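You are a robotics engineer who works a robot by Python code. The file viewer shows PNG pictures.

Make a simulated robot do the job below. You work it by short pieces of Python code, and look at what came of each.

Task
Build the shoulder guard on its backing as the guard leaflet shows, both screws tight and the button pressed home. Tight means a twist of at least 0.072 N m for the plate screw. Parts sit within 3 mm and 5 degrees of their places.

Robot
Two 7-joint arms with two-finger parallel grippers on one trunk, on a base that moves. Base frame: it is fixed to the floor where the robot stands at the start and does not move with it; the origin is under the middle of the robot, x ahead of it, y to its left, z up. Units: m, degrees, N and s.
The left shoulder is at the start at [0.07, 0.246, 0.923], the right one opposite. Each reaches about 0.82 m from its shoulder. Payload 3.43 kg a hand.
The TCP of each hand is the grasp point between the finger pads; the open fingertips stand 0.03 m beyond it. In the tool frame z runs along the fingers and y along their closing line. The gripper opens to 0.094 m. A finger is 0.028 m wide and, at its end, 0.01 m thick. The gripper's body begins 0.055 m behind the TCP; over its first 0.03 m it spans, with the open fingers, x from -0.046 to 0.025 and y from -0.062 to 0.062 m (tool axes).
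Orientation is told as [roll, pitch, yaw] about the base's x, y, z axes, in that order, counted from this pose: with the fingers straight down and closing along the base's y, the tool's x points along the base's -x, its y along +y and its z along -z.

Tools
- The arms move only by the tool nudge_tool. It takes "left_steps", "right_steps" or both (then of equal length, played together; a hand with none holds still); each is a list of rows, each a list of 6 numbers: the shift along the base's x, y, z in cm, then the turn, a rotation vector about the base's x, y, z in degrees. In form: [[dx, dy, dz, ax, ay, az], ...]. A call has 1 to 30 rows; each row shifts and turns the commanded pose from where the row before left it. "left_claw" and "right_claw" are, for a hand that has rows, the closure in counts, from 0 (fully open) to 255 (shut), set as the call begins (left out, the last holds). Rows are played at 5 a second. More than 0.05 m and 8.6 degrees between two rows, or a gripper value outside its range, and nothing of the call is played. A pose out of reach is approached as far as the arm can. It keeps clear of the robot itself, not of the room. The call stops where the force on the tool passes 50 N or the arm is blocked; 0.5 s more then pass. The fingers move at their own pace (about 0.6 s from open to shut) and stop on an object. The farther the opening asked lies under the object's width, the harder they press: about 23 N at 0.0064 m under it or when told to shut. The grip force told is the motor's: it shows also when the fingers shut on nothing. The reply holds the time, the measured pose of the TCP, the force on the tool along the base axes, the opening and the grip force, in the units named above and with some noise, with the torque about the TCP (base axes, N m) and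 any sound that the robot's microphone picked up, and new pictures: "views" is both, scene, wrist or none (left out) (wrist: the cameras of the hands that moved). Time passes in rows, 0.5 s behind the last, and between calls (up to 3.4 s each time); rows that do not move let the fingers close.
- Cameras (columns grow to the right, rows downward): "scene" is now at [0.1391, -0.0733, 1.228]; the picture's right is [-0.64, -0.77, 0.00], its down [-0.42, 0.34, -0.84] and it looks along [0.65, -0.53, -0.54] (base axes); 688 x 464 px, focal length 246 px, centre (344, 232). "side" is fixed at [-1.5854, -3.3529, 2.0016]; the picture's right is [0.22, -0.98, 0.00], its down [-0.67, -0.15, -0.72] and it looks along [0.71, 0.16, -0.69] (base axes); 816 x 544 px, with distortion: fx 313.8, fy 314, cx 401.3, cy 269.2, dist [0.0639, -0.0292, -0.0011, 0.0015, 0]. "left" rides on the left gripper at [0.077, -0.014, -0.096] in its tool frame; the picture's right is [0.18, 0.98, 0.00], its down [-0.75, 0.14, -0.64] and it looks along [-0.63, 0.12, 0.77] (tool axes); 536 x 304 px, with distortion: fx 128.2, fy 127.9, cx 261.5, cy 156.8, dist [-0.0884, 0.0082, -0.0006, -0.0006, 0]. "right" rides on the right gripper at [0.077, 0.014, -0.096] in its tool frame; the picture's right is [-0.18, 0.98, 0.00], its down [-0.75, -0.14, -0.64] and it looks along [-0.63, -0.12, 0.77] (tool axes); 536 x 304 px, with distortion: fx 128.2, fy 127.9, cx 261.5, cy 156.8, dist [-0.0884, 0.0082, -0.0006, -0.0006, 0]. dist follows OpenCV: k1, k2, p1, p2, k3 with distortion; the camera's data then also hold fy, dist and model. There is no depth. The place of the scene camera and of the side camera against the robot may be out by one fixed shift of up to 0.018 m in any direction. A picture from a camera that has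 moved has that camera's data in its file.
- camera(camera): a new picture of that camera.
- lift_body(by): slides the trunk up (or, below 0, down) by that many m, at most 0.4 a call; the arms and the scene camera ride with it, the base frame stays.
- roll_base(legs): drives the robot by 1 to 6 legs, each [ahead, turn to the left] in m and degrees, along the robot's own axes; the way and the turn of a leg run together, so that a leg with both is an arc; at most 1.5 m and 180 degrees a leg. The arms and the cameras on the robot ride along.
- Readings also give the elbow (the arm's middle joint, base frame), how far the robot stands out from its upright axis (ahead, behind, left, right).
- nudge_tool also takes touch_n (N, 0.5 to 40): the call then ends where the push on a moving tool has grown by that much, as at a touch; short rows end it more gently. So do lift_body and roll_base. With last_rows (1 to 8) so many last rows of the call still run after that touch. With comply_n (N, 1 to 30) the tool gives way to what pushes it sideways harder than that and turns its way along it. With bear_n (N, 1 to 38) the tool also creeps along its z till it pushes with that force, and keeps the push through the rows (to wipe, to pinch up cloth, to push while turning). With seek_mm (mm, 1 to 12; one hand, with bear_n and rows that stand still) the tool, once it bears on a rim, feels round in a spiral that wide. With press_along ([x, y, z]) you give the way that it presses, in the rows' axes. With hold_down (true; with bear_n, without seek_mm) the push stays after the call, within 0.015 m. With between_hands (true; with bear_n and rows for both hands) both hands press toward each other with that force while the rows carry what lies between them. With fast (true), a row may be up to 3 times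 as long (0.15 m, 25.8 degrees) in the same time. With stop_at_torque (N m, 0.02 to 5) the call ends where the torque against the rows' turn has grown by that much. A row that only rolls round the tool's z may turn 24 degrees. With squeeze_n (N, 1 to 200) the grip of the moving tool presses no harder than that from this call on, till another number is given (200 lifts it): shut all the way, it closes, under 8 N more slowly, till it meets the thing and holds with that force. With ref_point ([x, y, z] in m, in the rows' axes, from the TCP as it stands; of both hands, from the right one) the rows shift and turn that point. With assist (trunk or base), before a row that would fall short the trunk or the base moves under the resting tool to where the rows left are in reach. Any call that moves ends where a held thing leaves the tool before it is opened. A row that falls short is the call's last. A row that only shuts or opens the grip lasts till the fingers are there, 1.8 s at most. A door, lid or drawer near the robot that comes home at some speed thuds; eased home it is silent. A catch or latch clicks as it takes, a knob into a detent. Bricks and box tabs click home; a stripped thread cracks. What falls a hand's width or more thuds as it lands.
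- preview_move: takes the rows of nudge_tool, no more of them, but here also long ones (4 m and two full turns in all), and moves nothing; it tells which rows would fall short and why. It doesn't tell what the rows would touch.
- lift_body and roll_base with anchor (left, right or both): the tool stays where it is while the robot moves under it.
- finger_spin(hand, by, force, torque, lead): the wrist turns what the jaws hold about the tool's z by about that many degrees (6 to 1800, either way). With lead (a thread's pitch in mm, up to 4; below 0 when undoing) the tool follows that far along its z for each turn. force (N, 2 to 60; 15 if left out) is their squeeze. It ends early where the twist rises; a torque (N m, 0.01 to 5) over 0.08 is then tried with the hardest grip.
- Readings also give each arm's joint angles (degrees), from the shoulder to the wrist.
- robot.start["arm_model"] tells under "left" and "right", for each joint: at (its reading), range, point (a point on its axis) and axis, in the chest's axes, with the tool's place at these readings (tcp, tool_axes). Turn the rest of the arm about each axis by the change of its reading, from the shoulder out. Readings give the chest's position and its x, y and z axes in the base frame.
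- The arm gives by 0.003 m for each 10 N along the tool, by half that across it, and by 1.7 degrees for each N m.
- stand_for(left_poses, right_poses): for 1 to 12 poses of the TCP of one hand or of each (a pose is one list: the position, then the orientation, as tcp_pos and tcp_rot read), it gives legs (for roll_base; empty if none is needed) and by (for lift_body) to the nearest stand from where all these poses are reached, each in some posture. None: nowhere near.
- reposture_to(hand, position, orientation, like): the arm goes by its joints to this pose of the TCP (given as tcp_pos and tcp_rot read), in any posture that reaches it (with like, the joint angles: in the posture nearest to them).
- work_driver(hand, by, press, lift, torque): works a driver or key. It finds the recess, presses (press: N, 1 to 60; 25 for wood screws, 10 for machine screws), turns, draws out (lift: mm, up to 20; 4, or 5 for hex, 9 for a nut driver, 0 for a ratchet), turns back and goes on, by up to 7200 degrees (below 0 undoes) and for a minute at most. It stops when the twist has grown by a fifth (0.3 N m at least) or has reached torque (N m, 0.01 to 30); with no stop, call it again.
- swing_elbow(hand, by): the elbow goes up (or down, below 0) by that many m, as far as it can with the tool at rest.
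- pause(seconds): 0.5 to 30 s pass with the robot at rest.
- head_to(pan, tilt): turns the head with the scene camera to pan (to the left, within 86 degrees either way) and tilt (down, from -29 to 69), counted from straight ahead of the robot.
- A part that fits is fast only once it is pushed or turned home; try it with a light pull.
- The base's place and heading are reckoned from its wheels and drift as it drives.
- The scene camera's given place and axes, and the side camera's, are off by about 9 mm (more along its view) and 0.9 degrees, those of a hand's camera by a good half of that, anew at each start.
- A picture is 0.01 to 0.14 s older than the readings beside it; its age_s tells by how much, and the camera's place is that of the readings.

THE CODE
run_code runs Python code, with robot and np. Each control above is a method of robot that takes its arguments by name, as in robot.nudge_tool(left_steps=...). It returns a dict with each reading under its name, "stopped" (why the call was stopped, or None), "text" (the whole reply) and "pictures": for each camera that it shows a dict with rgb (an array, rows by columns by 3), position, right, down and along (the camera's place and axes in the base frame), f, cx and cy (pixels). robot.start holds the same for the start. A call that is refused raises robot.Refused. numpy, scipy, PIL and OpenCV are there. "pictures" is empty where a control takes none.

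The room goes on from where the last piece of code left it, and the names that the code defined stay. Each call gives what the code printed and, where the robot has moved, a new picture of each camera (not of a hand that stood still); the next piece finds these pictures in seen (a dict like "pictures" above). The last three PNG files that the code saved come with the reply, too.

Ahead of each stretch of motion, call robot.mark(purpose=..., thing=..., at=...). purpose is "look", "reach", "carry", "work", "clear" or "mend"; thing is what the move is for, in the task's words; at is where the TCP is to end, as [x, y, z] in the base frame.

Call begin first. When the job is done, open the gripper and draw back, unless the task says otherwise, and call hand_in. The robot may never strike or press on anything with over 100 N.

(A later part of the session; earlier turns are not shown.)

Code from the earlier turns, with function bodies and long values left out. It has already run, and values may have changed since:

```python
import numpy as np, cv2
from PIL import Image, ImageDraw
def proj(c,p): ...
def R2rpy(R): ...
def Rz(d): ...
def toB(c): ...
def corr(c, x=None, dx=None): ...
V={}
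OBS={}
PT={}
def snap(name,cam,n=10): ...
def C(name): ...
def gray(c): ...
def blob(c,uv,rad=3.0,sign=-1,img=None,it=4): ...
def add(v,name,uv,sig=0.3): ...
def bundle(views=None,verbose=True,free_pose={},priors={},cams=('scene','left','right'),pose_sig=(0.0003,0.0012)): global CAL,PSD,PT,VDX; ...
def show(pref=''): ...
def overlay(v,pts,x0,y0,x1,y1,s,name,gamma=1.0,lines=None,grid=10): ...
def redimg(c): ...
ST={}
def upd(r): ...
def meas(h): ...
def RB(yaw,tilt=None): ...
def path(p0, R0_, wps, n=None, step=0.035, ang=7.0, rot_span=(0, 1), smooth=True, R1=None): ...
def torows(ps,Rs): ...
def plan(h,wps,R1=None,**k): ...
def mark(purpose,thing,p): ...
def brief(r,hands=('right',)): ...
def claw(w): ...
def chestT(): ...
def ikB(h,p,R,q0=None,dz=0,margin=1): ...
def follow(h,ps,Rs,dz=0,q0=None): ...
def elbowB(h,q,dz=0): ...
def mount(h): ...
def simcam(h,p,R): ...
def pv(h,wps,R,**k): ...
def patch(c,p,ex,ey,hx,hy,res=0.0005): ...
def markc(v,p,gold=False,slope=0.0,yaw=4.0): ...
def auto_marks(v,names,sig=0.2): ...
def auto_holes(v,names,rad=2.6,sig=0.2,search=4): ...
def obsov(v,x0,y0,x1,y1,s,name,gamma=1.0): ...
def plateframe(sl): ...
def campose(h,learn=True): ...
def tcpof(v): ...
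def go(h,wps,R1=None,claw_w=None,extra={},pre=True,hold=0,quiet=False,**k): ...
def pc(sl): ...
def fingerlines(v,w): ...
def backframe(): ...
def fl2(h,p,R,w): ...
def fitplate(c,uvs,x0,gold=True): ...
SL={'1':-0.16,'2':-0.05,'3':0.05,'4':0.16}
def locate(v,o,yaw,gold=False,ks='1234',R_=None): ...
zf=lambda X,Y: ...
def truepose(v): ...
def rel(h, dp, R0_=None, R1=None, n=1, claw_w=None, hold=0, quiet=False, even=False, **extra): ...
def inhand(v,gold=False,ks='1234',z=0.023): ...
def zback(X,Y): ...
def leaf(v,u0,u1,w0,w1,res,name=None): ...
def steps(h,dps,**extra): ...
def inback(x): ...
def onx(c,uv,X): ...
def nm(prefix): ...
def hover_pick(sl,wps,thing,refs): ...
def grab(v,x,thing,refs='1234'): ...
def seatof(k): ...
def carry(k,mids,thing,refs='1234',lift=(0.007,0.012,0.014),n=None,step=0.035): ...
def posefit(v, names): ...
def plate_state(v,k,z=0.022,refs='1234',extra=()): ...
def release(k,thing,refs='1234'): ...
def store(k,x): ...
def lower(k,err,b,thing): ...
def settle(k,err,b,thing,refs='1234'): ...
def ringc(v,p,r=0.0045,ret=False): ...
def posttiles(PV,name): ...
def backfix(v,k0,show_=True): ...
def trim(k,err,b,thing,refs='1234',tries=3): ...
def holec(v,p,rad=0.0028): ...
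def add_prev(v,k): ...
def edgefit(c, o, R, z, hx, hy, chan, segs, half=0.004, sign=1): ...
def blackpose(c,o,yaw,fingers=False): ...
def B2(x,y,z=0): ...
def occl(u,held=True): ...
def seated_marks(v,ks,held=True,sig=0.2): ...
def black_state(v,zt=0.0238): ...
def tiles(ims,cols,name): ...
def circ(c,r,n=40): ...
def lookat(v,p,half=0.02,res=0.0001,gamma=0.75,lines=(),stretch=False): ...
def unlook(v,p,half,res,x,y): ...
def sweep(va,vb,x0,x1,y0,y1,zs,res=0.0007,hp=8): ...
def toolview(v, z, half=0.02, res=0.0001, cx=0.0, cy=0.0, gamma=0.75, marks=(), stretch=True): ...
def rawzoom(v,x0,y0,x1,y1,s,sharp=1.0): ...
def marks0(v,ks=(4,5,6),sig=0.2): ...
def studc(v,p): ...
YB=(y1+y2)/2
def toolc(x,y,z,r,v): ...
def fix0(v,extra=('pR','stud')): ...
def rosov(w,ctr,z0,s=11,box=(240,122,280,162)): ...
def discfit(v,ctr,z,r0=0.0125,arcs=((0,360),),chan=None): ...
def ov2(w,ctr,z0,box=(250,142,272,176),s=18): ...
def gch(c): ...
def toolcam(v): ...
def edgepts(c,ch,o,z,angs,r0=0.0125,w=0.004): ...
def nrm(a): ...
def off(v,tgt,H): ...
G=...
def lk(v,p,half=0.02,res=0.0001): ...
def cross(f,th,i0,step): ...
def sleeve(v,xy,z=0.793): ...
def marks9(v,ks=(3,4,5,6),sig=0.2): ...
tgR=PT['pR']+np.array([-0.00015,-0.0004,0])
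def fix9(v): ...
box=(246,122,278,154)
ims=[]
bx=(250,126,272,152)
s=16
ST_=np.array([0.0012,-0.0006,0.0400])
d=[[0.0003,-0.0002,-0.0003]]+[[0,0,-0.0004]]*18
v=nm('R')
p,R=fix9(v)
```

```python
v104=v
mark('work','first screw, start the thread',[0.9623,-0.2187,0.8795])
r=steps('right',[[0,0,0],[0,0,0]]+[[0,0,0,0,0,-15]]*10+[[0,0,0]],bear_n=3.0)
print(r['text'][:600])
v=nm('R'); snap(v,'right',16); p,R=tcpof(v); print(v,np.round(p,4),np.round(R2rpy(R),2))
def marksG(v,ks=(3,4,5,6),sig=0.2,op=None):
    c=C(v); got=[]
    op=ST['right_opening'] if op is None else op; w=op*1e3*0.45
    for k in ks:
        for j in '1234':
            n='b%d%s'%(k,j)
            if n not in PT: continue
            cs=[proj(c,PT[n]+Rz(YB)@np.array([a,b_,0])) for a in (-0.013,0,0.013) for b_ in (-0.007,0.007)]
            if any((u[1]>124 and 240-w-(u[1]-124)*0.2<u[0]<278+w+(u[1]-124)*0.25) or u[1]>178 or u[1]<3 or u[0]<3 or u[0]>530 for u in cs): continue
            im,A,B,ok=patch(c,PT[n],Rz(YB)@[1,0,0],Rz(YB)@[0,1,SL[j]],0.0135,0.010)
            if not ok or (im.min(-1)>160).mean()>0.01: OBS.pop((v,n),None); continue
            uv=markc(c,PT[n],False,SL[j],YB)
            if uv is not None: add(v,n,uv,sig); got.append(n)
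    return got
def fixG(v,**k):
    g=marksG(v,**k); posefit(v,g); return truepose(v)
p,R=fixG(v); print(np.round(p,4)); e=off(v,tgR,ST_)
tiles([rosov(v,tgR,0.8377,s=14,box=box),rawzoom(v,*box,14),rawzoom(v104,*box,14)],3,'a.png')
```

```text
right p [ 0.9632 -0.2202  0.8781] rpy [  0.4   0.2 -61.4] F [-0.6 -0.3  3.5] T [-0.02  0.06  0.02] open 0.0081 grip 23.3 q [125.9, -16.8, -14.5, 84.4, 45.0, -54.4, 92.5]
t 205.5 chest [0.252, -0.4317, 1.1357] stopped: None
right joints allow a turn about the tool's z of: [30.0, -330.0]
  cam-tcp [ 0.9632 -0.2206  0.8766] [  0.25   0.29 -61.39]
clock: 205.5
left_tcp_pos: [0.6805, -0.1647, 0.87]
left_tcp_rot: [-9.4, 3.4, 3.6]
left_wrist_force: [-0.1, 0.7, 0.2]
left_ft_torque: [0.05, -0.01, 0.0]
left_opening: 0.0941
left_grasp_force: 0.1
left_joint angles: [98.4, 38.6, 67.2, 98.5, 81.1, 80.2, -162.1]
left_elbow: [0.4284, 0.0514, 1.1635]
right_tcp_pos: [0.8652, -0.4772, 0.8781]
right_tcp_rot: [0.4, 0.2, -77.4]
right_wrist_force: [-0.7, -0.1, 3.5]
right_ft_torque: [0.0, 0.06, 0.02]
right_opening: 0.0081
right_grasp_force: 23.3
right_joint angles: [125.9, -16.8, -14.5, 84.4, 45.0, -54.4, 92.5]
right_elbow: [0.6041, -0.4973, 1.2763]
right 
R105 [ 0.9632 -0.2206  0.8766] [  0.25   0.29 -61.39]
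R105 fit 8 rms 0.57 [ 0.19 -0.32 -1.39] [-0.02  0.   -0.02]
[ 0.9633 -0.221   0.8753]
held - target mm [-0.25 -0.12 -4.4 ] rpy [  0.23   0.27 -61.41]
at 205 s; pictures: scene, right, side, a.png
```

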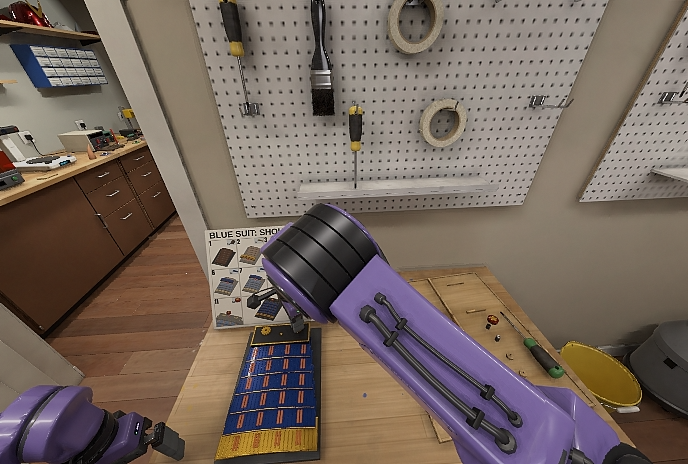

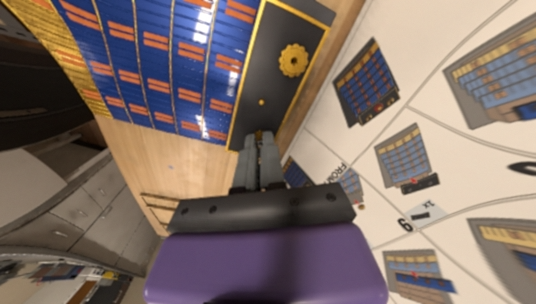

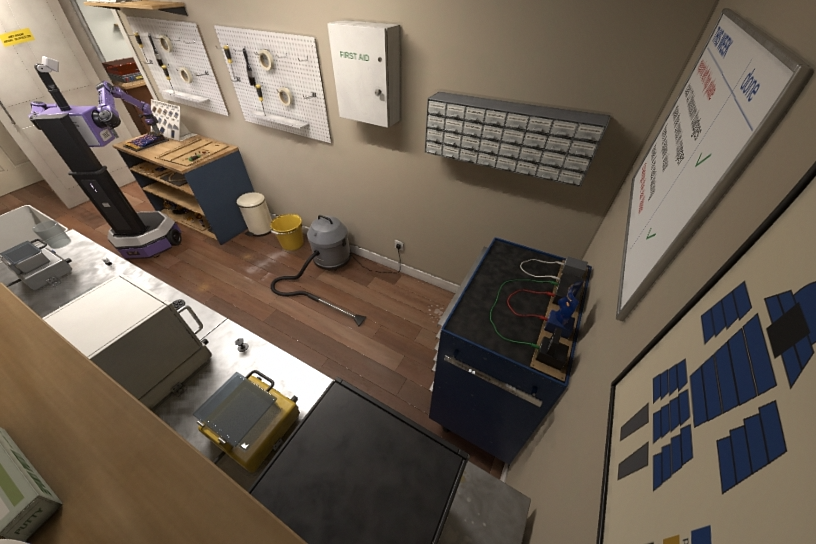

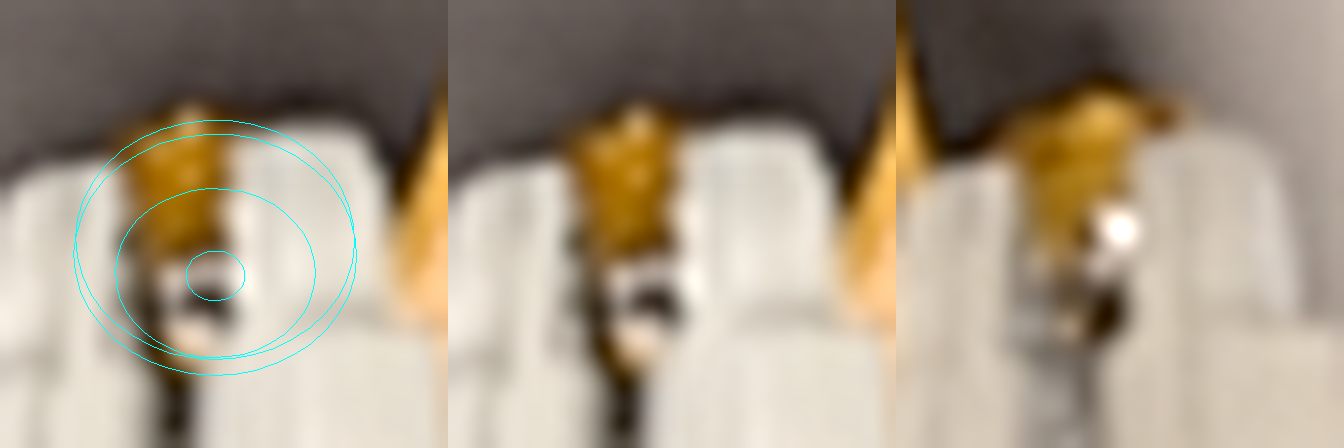

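```python
v105=v
r=steps('right',[[0,0,0.0006],[0,0,0.0006],[0,0,0.0005],[0,0,0],[0,0,0],[0,0,0]])
print(ST.get('right_mean force'), [l for l in r['text'].split('\n') if 'mean' in l or 'sound' in l])
v=nm('R'); snap(v,'right',16); p,R=fixG(v); print(np.round(p,4)); e=off(v,tgR,ST_)
tiles([rosov(v,tgR,0.8377,s=14,box=box),rawzoom(v,*box,14),rawzoom(v105,*box,14)],3,'a.png')
rr=robot.camera(camera='right'); print([k for k in rr.keys()])
```

```text
right p [ 0.9632 -0.2201  0.8781] rpy [  0.3   0.3 -61.1] F [-0.2 -1.8  0.3] T [-0.06  0.    0.01] open 0.0082 grip 23.0 q [126.8, -13.7, -11.2, 84.5, 38.6, -53.0, 95.4]
t 206.7 chest [0.2524, -0.43, 1.1357] stopped: None
right joints allow a turn about the tool's z of: [50.0, -330.0]
  cam-tcp [ 0.9631 -0.2198  0.876 ] [  0.3    0.18 -61.13]
[-0.29, -0.62, 0.92] ['left_mean force: [-0.09, -0.15, 0.21]', 'right_mean force: [-0.29, -0.62, 0.92]']
R106 fit 9 rms 0.62 [ 0.45 -0.63 -0.51] [-0.06  0.03 -0.07]
[ 0.9634 -0.2206  0.8755]
held - target mm [-0.08  0.17 -4.15] rpy [  0.24   0.14 -61.2 ]
['stopped', 'text', 'taken', 'pictures']
at 207 s; pictures: scene, side, a.png
```

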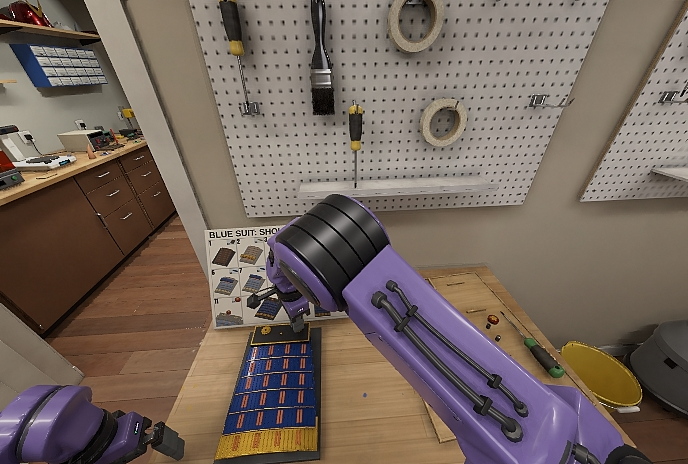

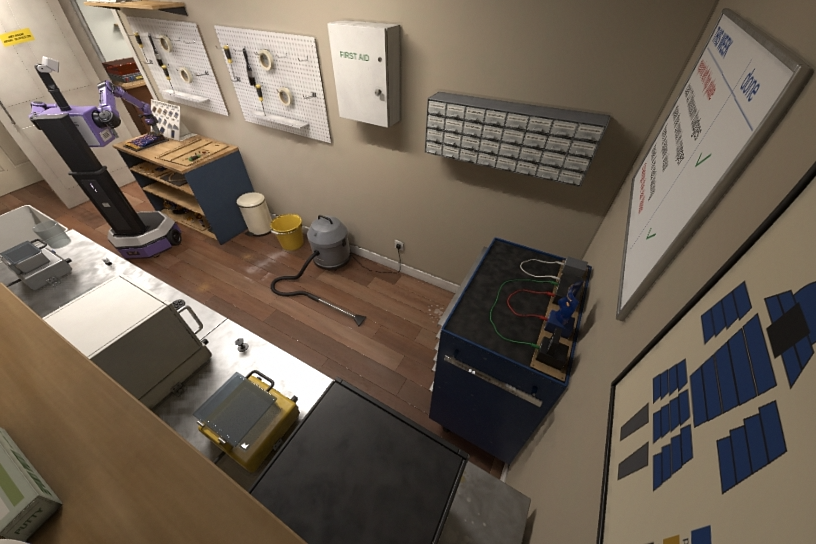

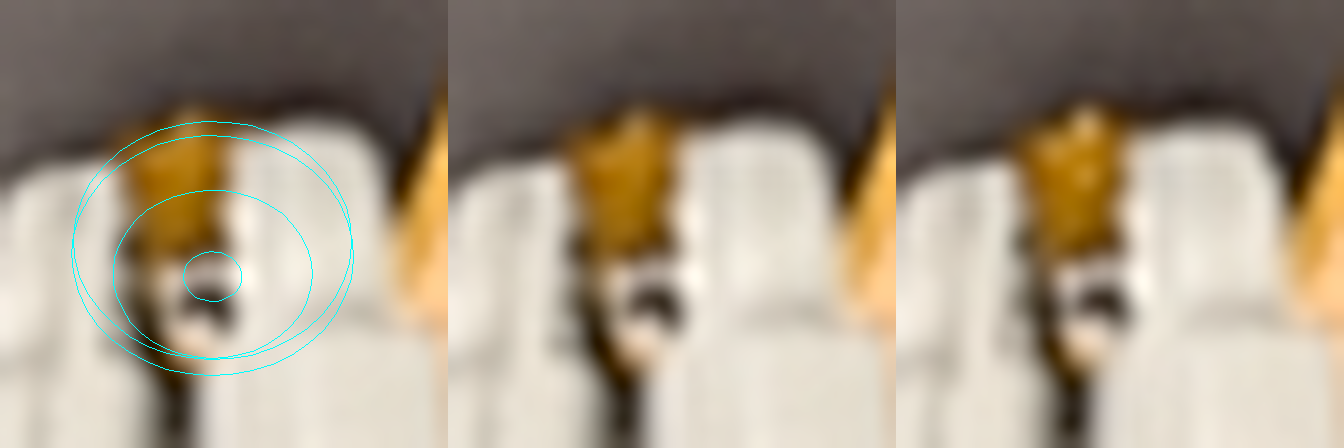

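```python
mark('work','first screw, run it down',[0.9634,-0.2206,0.8741])
r=robot.finger_spin(hand='right',by=720,force=15,torque=0.105,lead=0.7); brief(r,('right',))
print([l for l in r['text'].split('\n') if not l.startswith(('left','right_','chest','trunk','stands','robot x','head pan'))])
v=nm('R'); snap(v,'right',16); p,R=tcpof(v); print(v,np.round(p,4),np.round(R2rpy(R),2))
try:
    p,R=fixG(v); print(np.round(p,4)); e=off(v,tgR,ST_)
except Exception as ex: print(ex)
tiles([rosov(v,tgR,0.8377,s=14,box=box),rawzoom(v,*box,14),rawzoom('R106',*box,14)],3,'a.png')
```

```text
right p [ 0.9634 -0.2185  0.8748] rpy [  0.1   0.5 -61.6] F [-0.9  0.6 -0.5] T [-0.03  0.01  0.  ] open 0.015 grip 0.1 q [126.8, -10.0, -7.5, 84.1, 31.6, -51.5, 99.4]
t 249.0 chest [0.2523, -0.4303, 1.1366] stopped: None
fingers rolled: 720.0
strokes: 5
['clock: 249.0', 'fingers rolled: 720.0', 'strokes: 5']
R107 [ 0.9624 -0.2208  0.8736] [  0.01   0.46 -61.72]
R107 fit 8 rms 0.60 [ 0.75  0.45 -1.18] [ 0.01 -0.01 -0.05]
[ 0.9631 -0.2204  0.8724]
held - target mm [-0.64  0.5  -7.29] rpy [  0.03   0.46 -61.77]
at 249 s; pictures: scene, right, side, a.png
```

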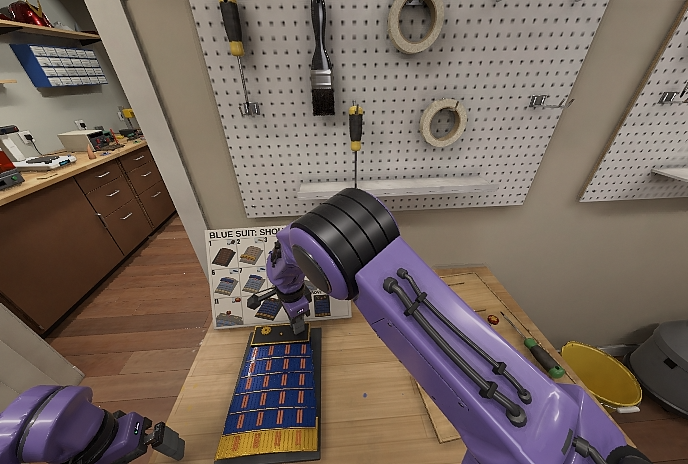

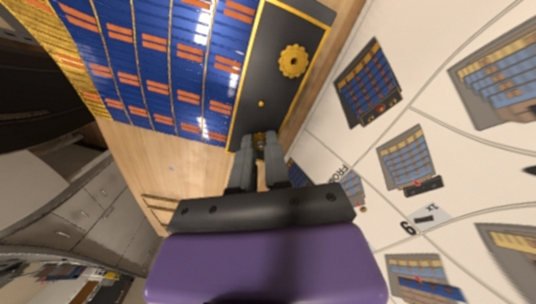

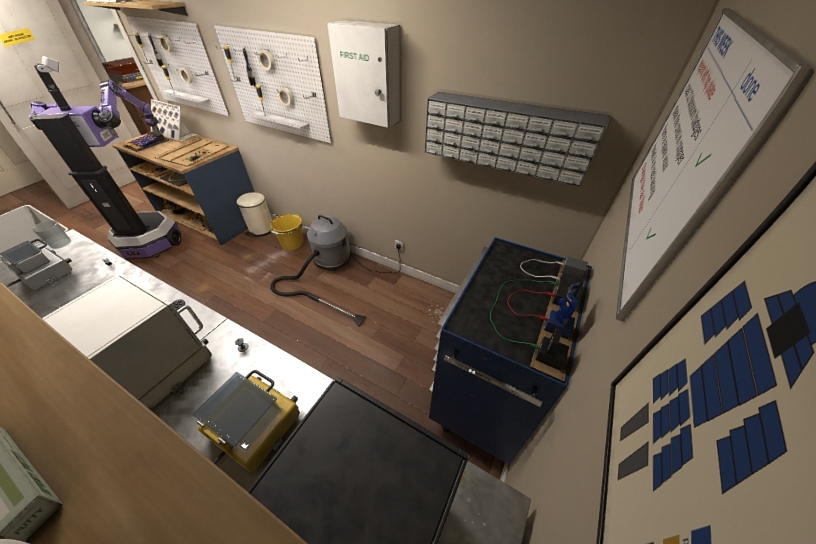

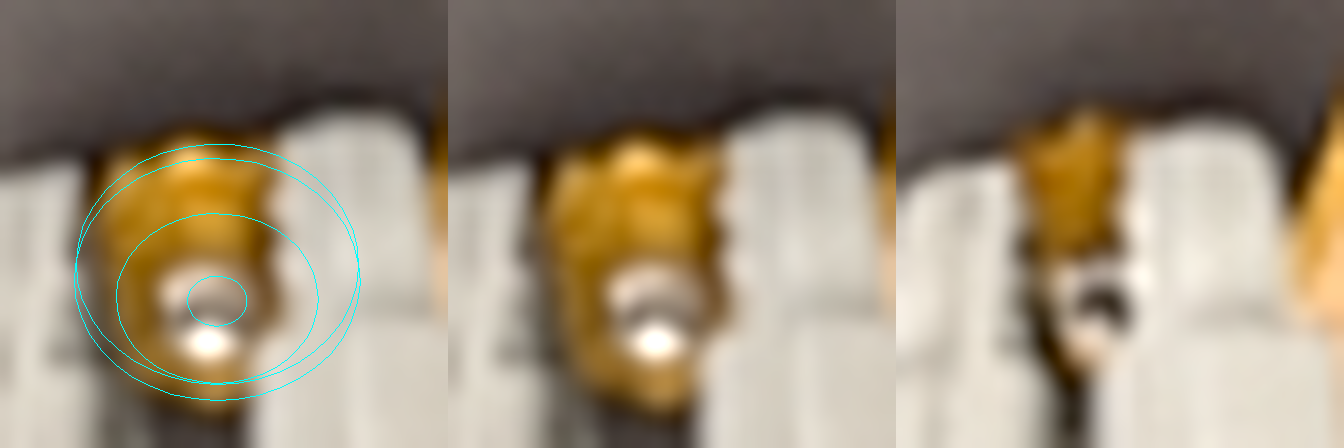

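```python
v107=v
r=steps('right',[[0,0,0.0011]])
mark('work','first screw, tighten',[0.9634,-0.2206,0.8730])
r=robot.finger_spin(hand='right',by=720,force=15,torque=0.105,lead=0.4); brief(r,('right',))
def odd(r): return [l for l in r['text'].split('\n') if not l.startswith(('left','right_','chest','trunk','stands','robot x','head pan'))]
print(odd(r))
v=nm('R'); snap(v,'right',16); p,R=tcpof(v); print(v,np.round(p,4),np.round(R2rpy(R),2))
try:
    p,R=fixG(v); print(np.round(p,4)); e=off(v,tgR,ST_)
except Exception as ex: print(ex)
tiles([rosov(v,tgR,0.8377,s=14,box=box),rawzoom(v,*box,14),rawzoom(v107,*box,14)],3,'a.png')
```

```text
right p [ 0.9634 -0.2191  0.8774] rpy [  0.1   0.5 -61.6] F [ 0.1 -0.5  0.8] T [-0.01 -0.01 -0.01] open 0.015 grip 0.2 q [127.0, -10.0, -7.5, 84.2, 31.6, -51.7, 99.5]
t 249.6 chest [0.2523, -0.4304, 1.1366] stopped: None
right joints allow a turn about the tool's z of: [80.0, -330.0]
  cam-tcp [ 0.9628 -0.2199  0.8758] [  0.08   0.59 -61.74]
right p [ 0.9628 -0.2196  0.8749] rpy [ -0.1   0.7 -61.6] F [ 0.3 -0.2 -0.9] T [ 0.01 -0.03 -0.01] open 0.0143 grip 0.0 q [127.4, -2.8, -0.5, 84.1, 17.4, -50.4, 107.6]
t 296.4 chest [0.2523, -0.4301, 1.1366] stopped: None
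fingers rolled: 720.0
strokes: 5
['clock: 296.4', 'fingers rolled: 720.0', 'strokes: 5']
R108 [ 0.9624 -0.2214  0.8754] [ -0.08   0.78 -61.74]
R108 fit 8 rms 0.63 [ 0.41  1.09 -2.15] [ 0.01 -0.01 -0.08]
[ 0.9627 -0.2203  0.8732]
held - target mm [-1.23  0.75 -6.45] rpy [ -0.07   0.78 -61.82]
at 296 s; pictures: scene, side, a.png
```

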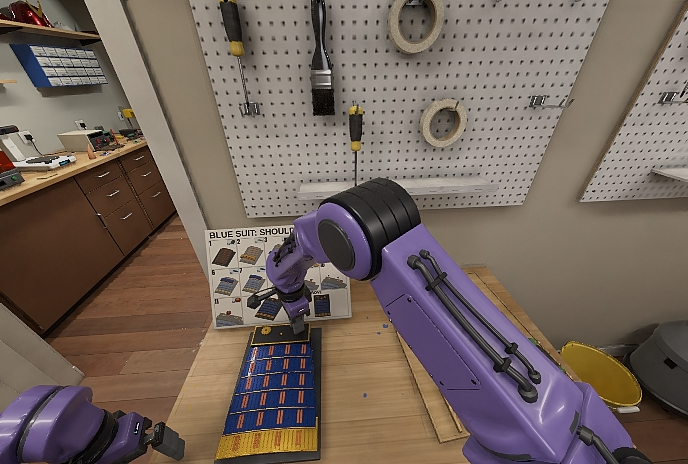

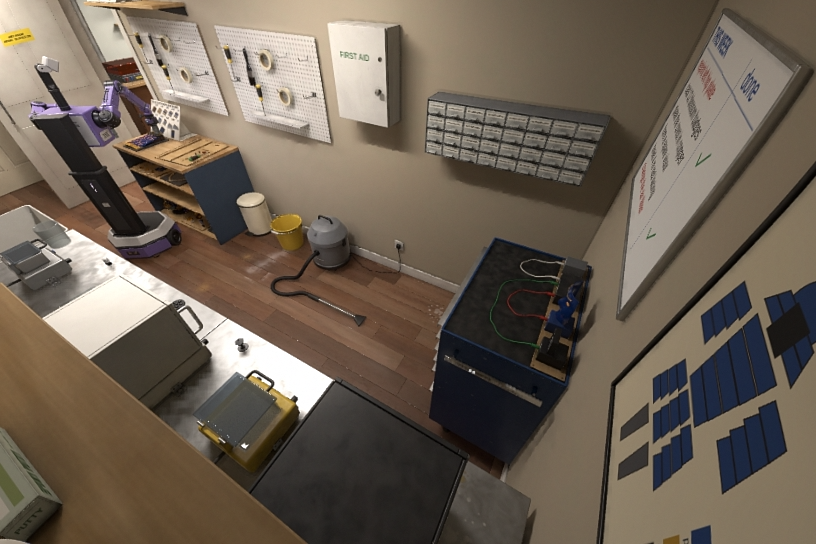

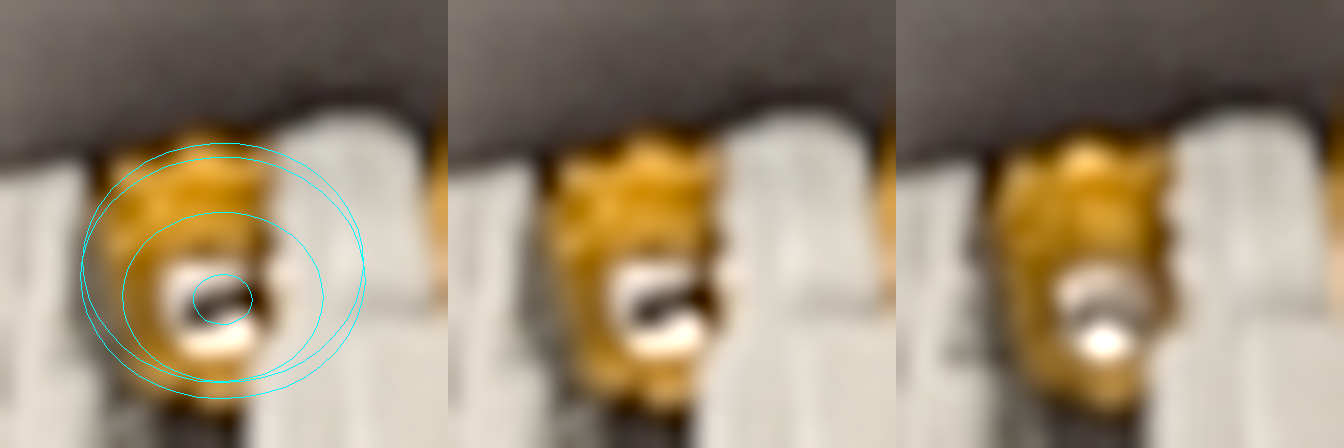

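```python
v108=v
r=steps('right',[[0,0,-0.0004]]*8,touch_n=1.5)
v=nm('R'); snap(v,'right',10); p,R=fixG(v); print(np.round(p,4))
a=rawzoom(v,*box,14)
r=steps('right',[[0,0,0]],claw_w=0,squeeze_n=200)
v=nm('R'); snap(v,'right',10); p,R=fixG(v); print(np.round(p,4))
tiles([rawzoom(v108,*box,14),a,rawzoom(v,*box,14)],3,'a.png')
```

```text
right p [ 0.9625 -0.2188  0.8735] rpy [ -0.1   0.7 -61.6] F [-0.5 -0.2  0.5] T [-0.02 -0.04  0.01] open 0.0143 grip 0.1 q [127.2, -2.8, -0.5, 84.0, 17.4, -50.3, 107.6]
t 298.0 chest [0.2523, -0.4305, 1.1366] stopped: stopped in row 5 (right hand): the force on the tool changed by as much as was asked; the commanded pose now lies on the row's line, as far along as the tool got
right joints allow a turn about the tool's z of: [80.0, -330.0]
stopped in row 5 (right hand): the force on the tool changed by as much as was asked; the commanded pose now lies on the row's line, as far along as the tool got
  cam-tcp [ 0.9632 -0.2199  0.8736] [ -0.16   0.72 -61.73]
R109 fit 8 rms 0.66 [ 0.11 -0.28 -1.27] [-0.03  0.   -0.05]
[ 0.9632 -0.2203  0.8723]
right p [ 0.9625 -0.2187  0.8737] rpy [ -0.1   0.7 -61.6] F [-1.   0.5  1.4] T [ 0.02 -0.05 -0.01] open 0.008 grip 23.3 q [127.2, -2.8, -0.5, 84.0, 17.4, -50.4, 107.6]
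t 298.5 chest [0.2522, -0.4305, 1.1366] stopped: None
right joints allow a turn about the tool's z of: [80.0, -330.0]
  cam-tcp [ 0.9632 -0.2199  0.8737] [ -0.15   0.71 -61.71]
R110 fit 8 rms 0.66 [ 0.06 -0.24 -1.28] [-0.03  0.   -0.06]
[ 0.9632 -0.2202  0.8724]
at 299 s; pictures: scene, right, side, a.png
```

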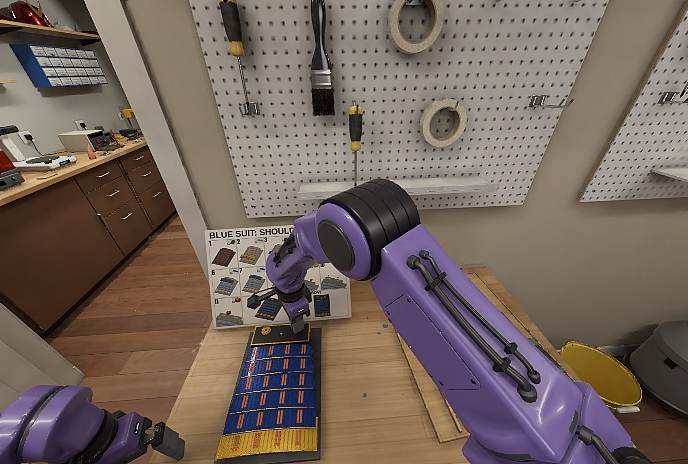

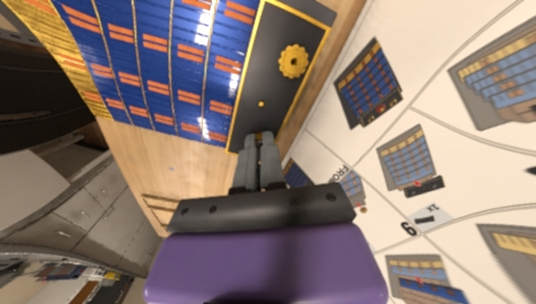

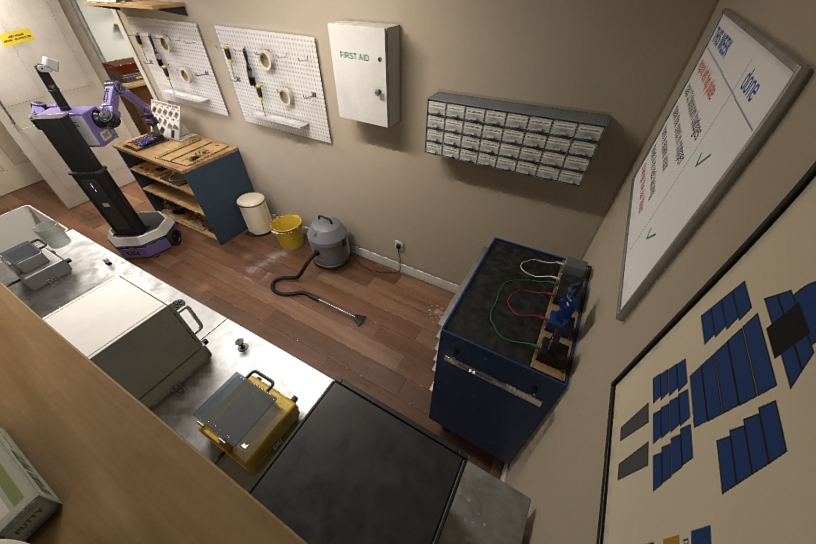

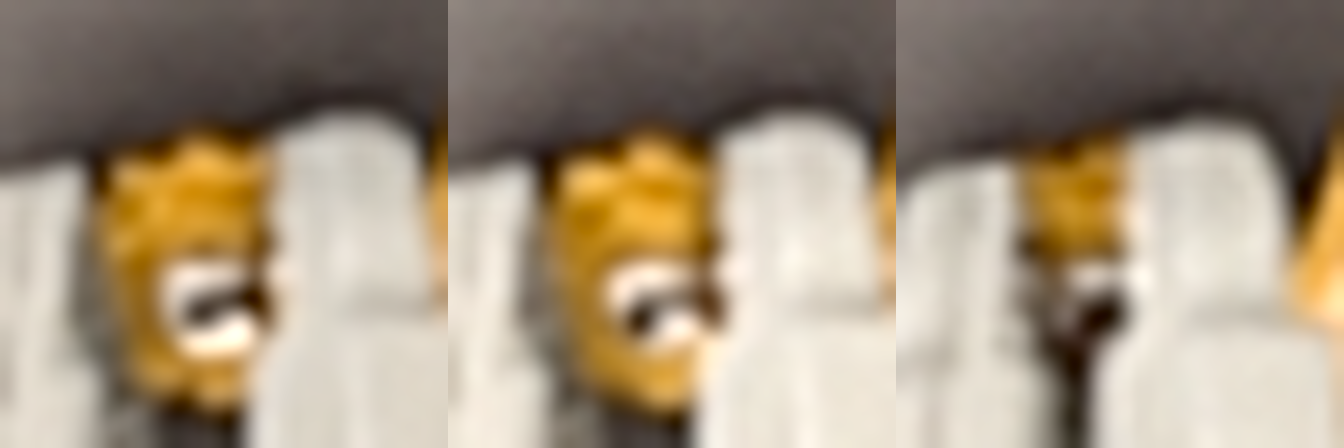

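```python
r=steps('right',[[0,0,0,0,0,-3]]*22,stop_at_torque=0.10)
print(odd(r)); print(r['right_ft_torque'])
v=nm('R'); snap(v,'right',10); p,R=fixG(v); print(np.round(p,4),np.round(R2rpy(R),2))
tiles([rawzoom('R110',*box,14),rawzoom(v,*box,14)],2,'a.png')
```

```text
right p [ 0.9626 -0.2183  0.8736] rpy [  -0.1    0.5 -127.6] F [1.  0.5 0.2] T [0.05 0.01 0.07] open 0.008 grip 22.9 q [126.4, -13.4, -10.8, 84.4, 38.2, -52.2, 161.7]
t 304.5 chest [0.2525, -0.4305, 1.1366] stopped: None
right joints allow a turn about the tool's z of: [10.0, -360.0]
  cam-tcp [ 0.9637 -0.2198  0.8741] [  -0.18    0.55 -127.61]
['clock: 304.5', "right joints allow a turn about the tool's z of: [10.0, -360.0]"]
[0.05, 0.0, 0.07]
R111 fit 9 rms 0.37 [-0.08 -0.59 -0.27] [-0.08 -0.04  0.03]
[ 0.9637 -0.2206  0.8739] [  -0.1     0.51 -127.58]
at 305 s; pictures: scene, right, side, a.png
```

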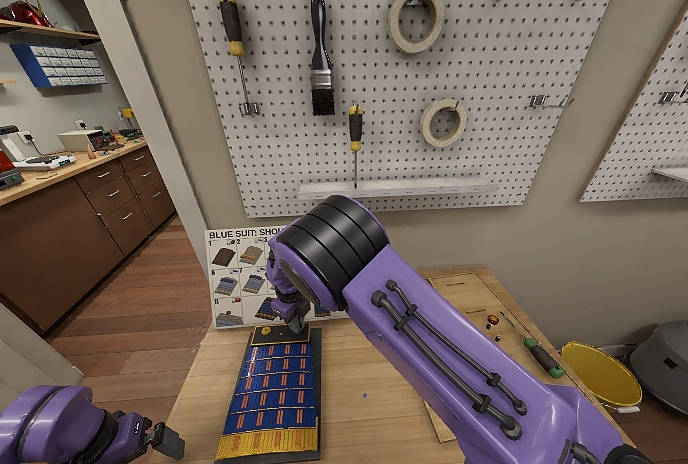

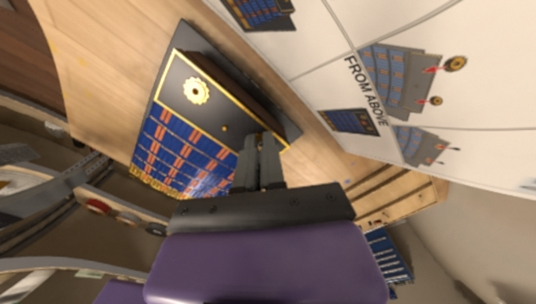

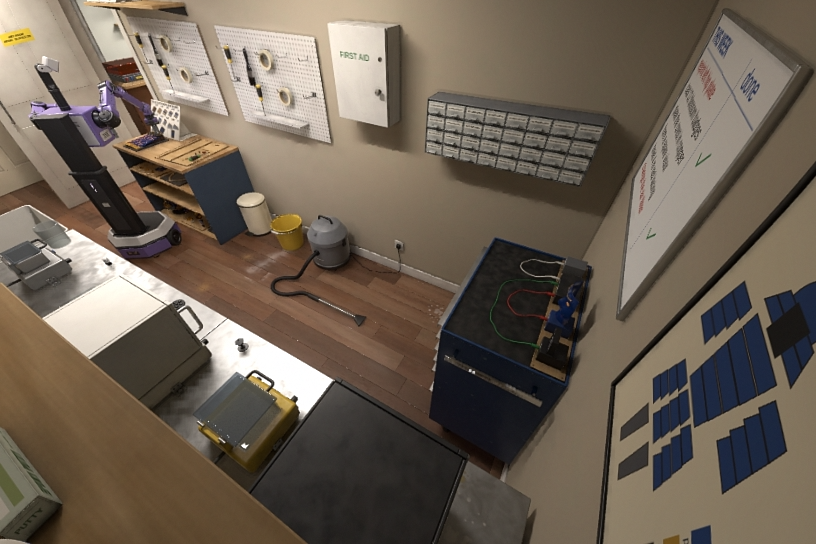

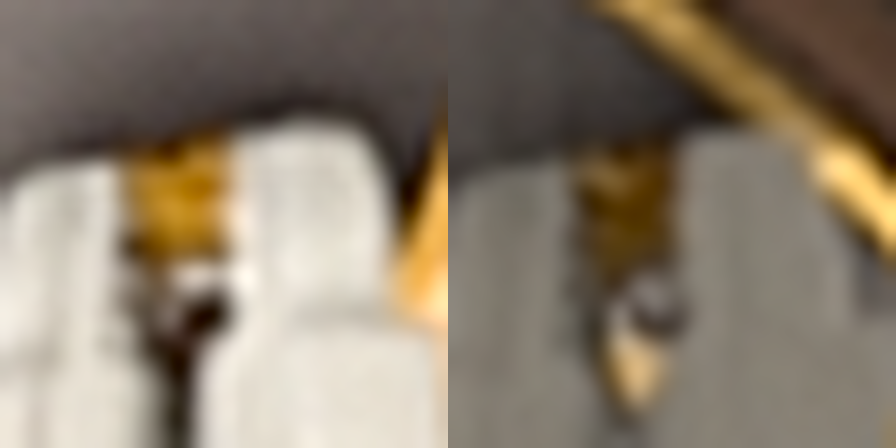

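```python
T=[]
for i in range(6):
    r=robot.pause(seconds=0.5); T.append(r['right_ft_torque'])
T=np.array(T); print(T, T.mean(0)); print(odd(r))
```

```text
[[ 0.03  0.01 -0.02]
 [-0.02 -0.04  0.01]
 [-0.02 -0.03 -0.02]
 [-0.06 -0.06  0.02]
 [ 0.04  0.02 -0.01]
 [-0.02  0.    0.01]] [-0.0083 -0.0167 -0.0017]
['clock: 307.6']
at 308 s; pictures: scene, side
```

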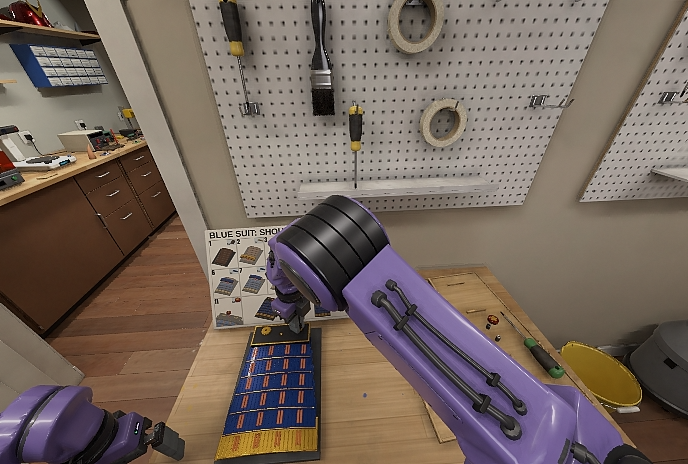

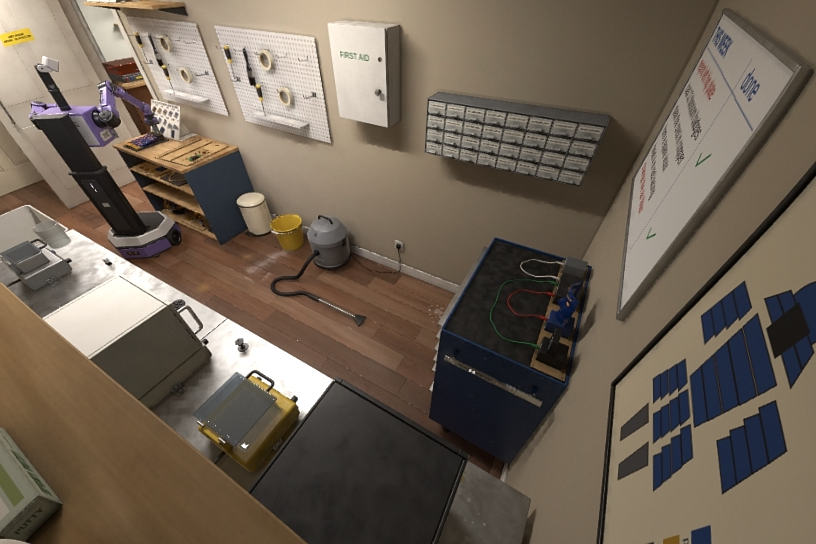

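```python
v111=v
r=steps('right',[[0,0,0.0004]]*9,touch_n=3.0)
print(odd(r))
v=nm('R'); snap(v,'right',10); p,R=fixG(v); print(np.round(p,4),np.round(R2rpy(R),2))
tiles([rawzoom(v111,*box,14),rawzoom(v,*box,14)],2,'a.png')
```

```text
right p [ 0.9626 -0.2184  0.8736] rpy [  -0.1    0.5 -127.7] F [-1.4  0.2  0.3] T [-0.04  0.05 -0.04] open 0.008 grip 23.2 q [126.3, -13.4, -10.9, 84.3, 38.2, -52.3, 161.8]
t 309.2 chest [0.2522, -0.4304, 1.1367] stopped: stopped in row 6 (right hand): the force on the tool changed by as much as was asked; the commanded pose now lies on the row's line, as far along as the tool got
right joints allow a turn about the tool's z of: [10.0, -360.0]
stopped in row 6 (right hand): the force on the tool changed by as much as was asked; the commanded pose now lies on the row's line, as far along as the tool got
  cam-tcp [ 0.9637 -0.2199  0.8741] [  -0.2     0.55 -127.7 ]
['clock: 309.2', "right joints allow a turn about the tool's z of: [10.0, -360.0]", "stopped in row 6 (right hand): the force on the tool changed by as much as was asked; the commanded pose now lies on the row's line, as far along as the tool got"]
R112 fit 9 rms 0.36 [-0.14 -0.52 -0.29] [-0.07 -0.04  0.03]
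[ 0.9637 -0.2205  0.8739] [  -0.13    0.51 -127.66]
at 309 s; pictures: scene, side, a.png
```

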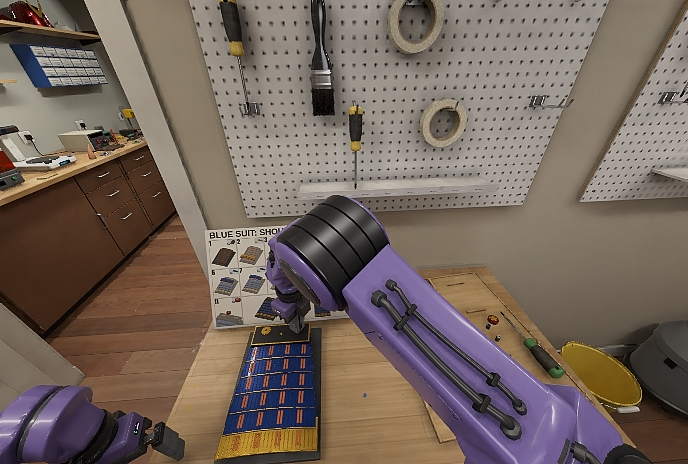

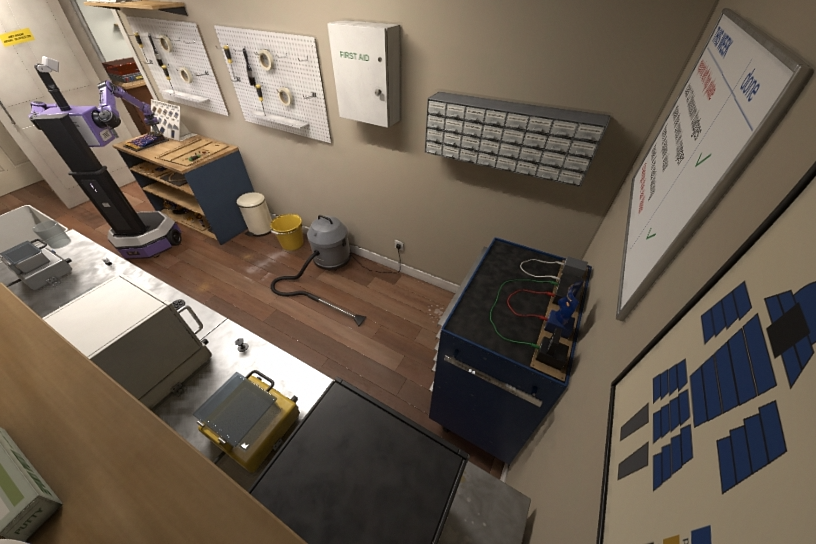

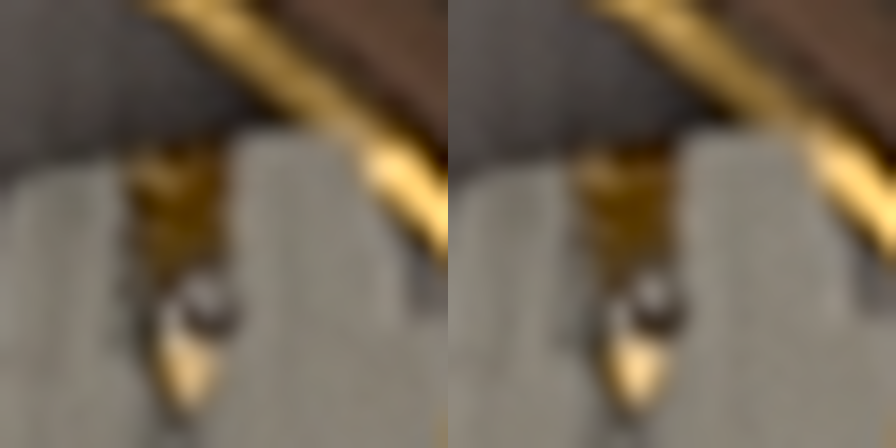

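```python
for z in (0.8387,0.8397,0.8407,0.8417):
    out=[]
    for w in ('R92','R107','R111'):
        o,r0,er=discfit(w,PT['pL'],z,arcs=((100,420),) if w=='R92' else ((0,360),)); out.append((np.round((o-PT['pL'])[:2]*1e3,2).tolist(),round(r0*1e3,1)))
    print(z,out)
ims=[]
for w in ('R107','R111'):
    u=proj(C(w),PT['pL']).astype(int); b2=(u[0]-24,u[1]-24,u[0]+24,u[1]+24); ims+=[rosov(w,PT['pL'],0.8377,s=9,box=b2)]
tiles(ims,2,'a.png')
```

```text
0.8387 [([0.29, -0.6], np.float64(12.2)), ([-0.38, -0.53], np.float64(12.4)), ([-0.36, 0.01], np.float64(13.1))]
0.8397 [([-0.28, -0.52], np.float64(12.1)), ([-0.57, -0.58], np.float64(12.3)), ([0.11, -0.23], np.float64(13.0))]
0.8407 [([-0.84, -0.43], np.float64(12.0)), ([-0.77, -0.62], np.float64(12.2)), ([0.57, -0.47], np.float64(12.9))]
0.8417 [([-1.39, -0.34], np.float64(12.0)), ([-0.97, -0.67], np.float64(12.1)), ([1.04, -0.71], np.float64(12.8))]
at 309 s; pictures: a.png
```

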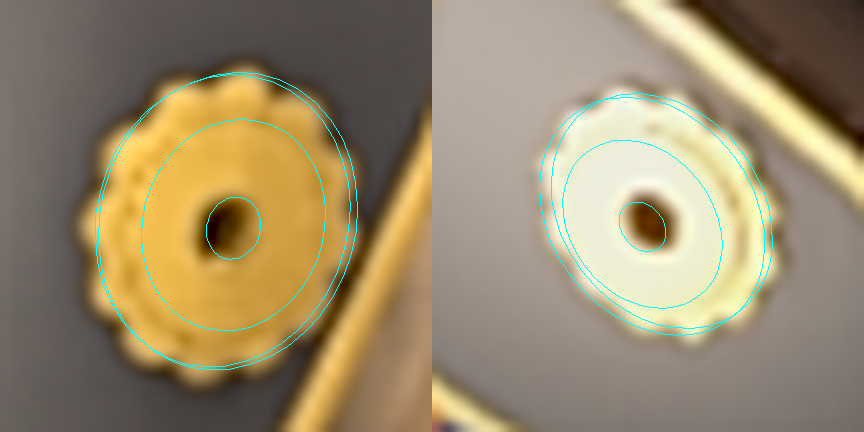

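```python
mark('clear','first screw',[0.963,-0.221,0.885])
r=steps('right',[[0,0,0.0003],[0,0,0.004],[0,0,0.008]],claw_w=0.019)
v=nm('R'); snap(v,'right',12); v113=v
mark('reach','second screw',[0.9066,-0.7764,0.8315])
r=go('right',[[0.96,-0.26,0.905],[0.935,-0.48,0.91],[0.91,-0.70,0.885],[0.9066,-0.7764,0.860]],RB(0),rot_span=(0.05,0.9),hold=1)
v=nm('R'); snap(v,'right',16); p,R=tcpof(v); print(v,np.round(p,4),np.round(R2rpy(R),2))
s=sleeve(v,G['sN']); print('el %.0f u %.2f w %.1f bot %.2f top %.2f'%(np.degrees(s['el']),s['u']*1e3,s['w']*1e3,s['bot']*1e3,s['top']*1e3))
tiles([rawzoom(v,245,112,277,144,14),rawzoom('R93',245,112,277,144,14),rawzoom(v113,245,120,277,152,14)],3,'a.png')
```

```text
right p [ 0.963  -0.2192  0.8866] rpy [  -0.3    0.4 -127.8] F [ 0.2  0.6 -0.3] T [ 0.01 -0.02 -0.02] open 0.0188 grip 0.0 q [128.2, -13.5, -10.8, 85.1, 38.4, -53.6, 162.3]
t 310.5 chest [0.2521, -0.4304, 1.1366] stopped: None
right joints allow a turn about the tool's z of: [10.0, -360.0]
  cam-tcp [ 0.9629 -0.221   0.887 ] [  -0.08    0.56 -127.82]
right p [ 0.9067 -0.7738  0.8601] rpy [ 0.2  0.4 -0.2] F [-0.4  0.4  0.2] T [-0.04 -0.02  0.02] open 0.0188 grip 0.0 q [164.7, 44.7, -63.7, 100.2, 3.4, -39.1, -22.0]
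t 316.5 chest [0.2525, -0.4305, 1.1362] stopped: None
right joints allow a turn about the tool's z of: [230.0, -150.0]
  cam-tcp [ 0.9056 -0.7749  0.8595] [ 0.17  0.4  -0.24] err mm [-1.   1.5 -0.5]
R114 [ 0.9056 -0.7749  0.8595] [ 0.17  0.4  -0.24]
el 63 u 1.06 w 10.2 bot -7.83 top -2.22
at 316 s; pictures: scene, right, side, a.png
```

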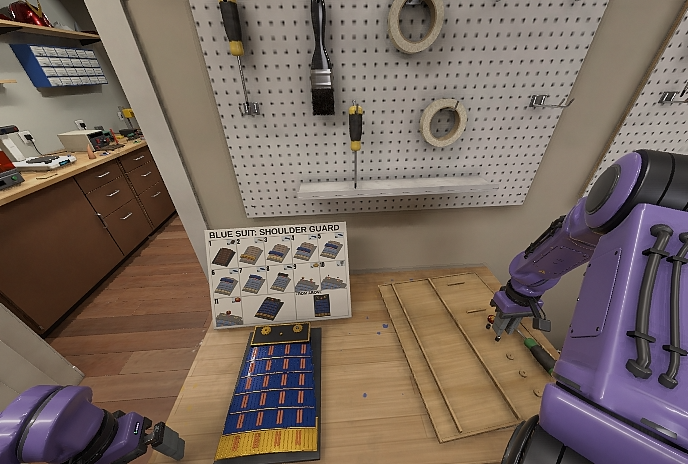

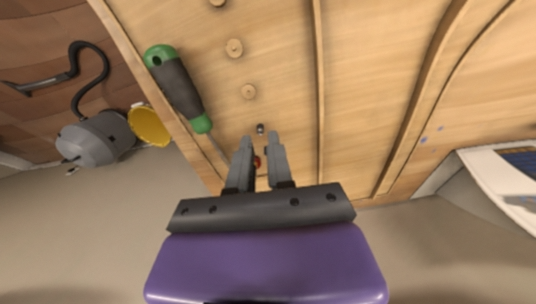

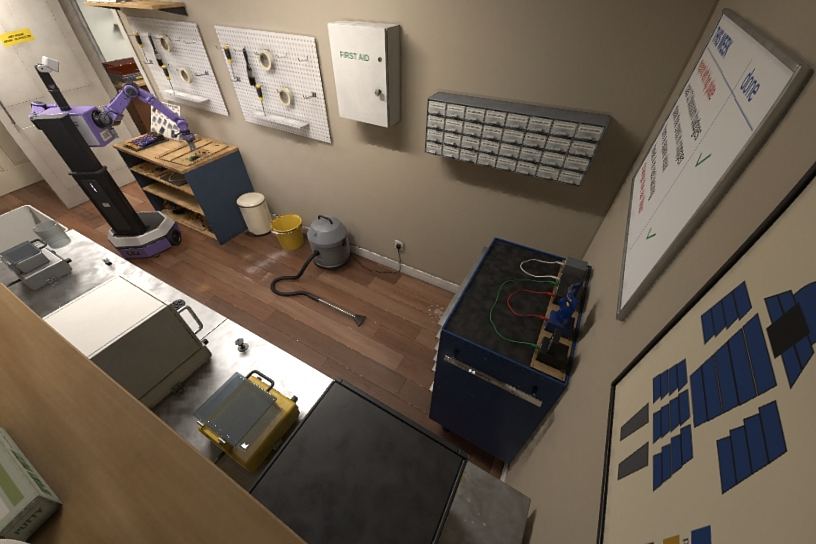

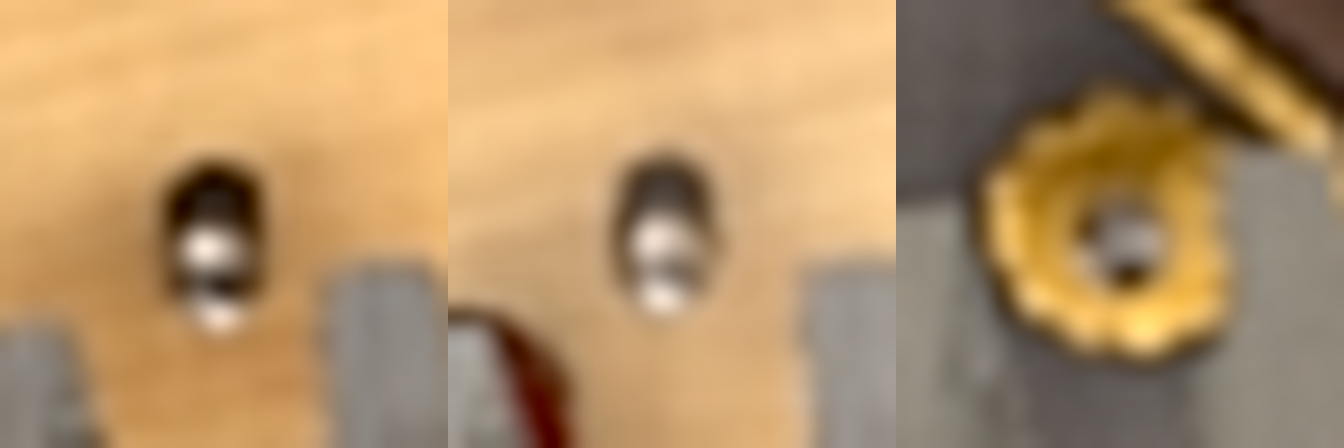

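```python
v114=v
D=np.array([0.9049,-0.7766,0.8319])-p; print(D)
d=[[D[0]*0.6,D[1]*0.6,D[2]*0.3,-0.1,-0.2,0],[D[0]*0.4,D[1]*0.4,D[2]*0.4,0,-0.1,0],[0,0,D[2]*0.22],[0,0,D[2]*0.08],[0,0,0]]
r=steps('right',d)
v=nm('R'); snap(v,'right',16); p,R=tcpof(v); print(v,np.round(p,4),np.round(R2rpy(R),2))
def sleevetool(v,n):
    s=sleeve(v,G[n]); p,R=tcpof(v); el=s['el']; fw=np.cross([0,0,1.],s['rt'])
    q=s['p']+s['rt']*s['u']+fw*(s['bot']+0.007*np.cos(el)+0.005*np.sin(el))/np.sin(el); q[2]=0.800
    return np.round(R.T@(q-p)*1e3,2)
print(sleevetool(v,'sN'), sleevetool('R94','sF'))
tiles([rawzoom(v,245,128,277,160,14),rawzoom('R94',245,128,277,160,14)],2,'a.png')
```

```text
[-0.0007 -0.0017 -0.0276]
right p [ 0.9049 -0.777   0.8319] rpy [ 0.2 -0.2 -0.3] F [-0.2 -0.2  0.6] T [ 0.03 -0.02  0.05] open 0.0188 grip 0.2 q [158.0, 47.0, -61.6, 98.8, 10.2, -35.1, -29.2]
t 317.7 chest [0.2525, -0.4306, 1.1361] stopped: None
right joints allow a turn about the tool's z of: [230.0, -160.0]
  cam-tcp [ 0.9075 -0.7758  0.8322] [ 0.19 -0.21 -0.18]
R115 [ 0.9075 -0.7758  0.8322] [ 0.19 -0.21 -0.18]
[ 0.73 -0.3  32.23] [ 0.47 -0.23 31.85]
at 318 s; pictures: scene, right, side, a.png
```

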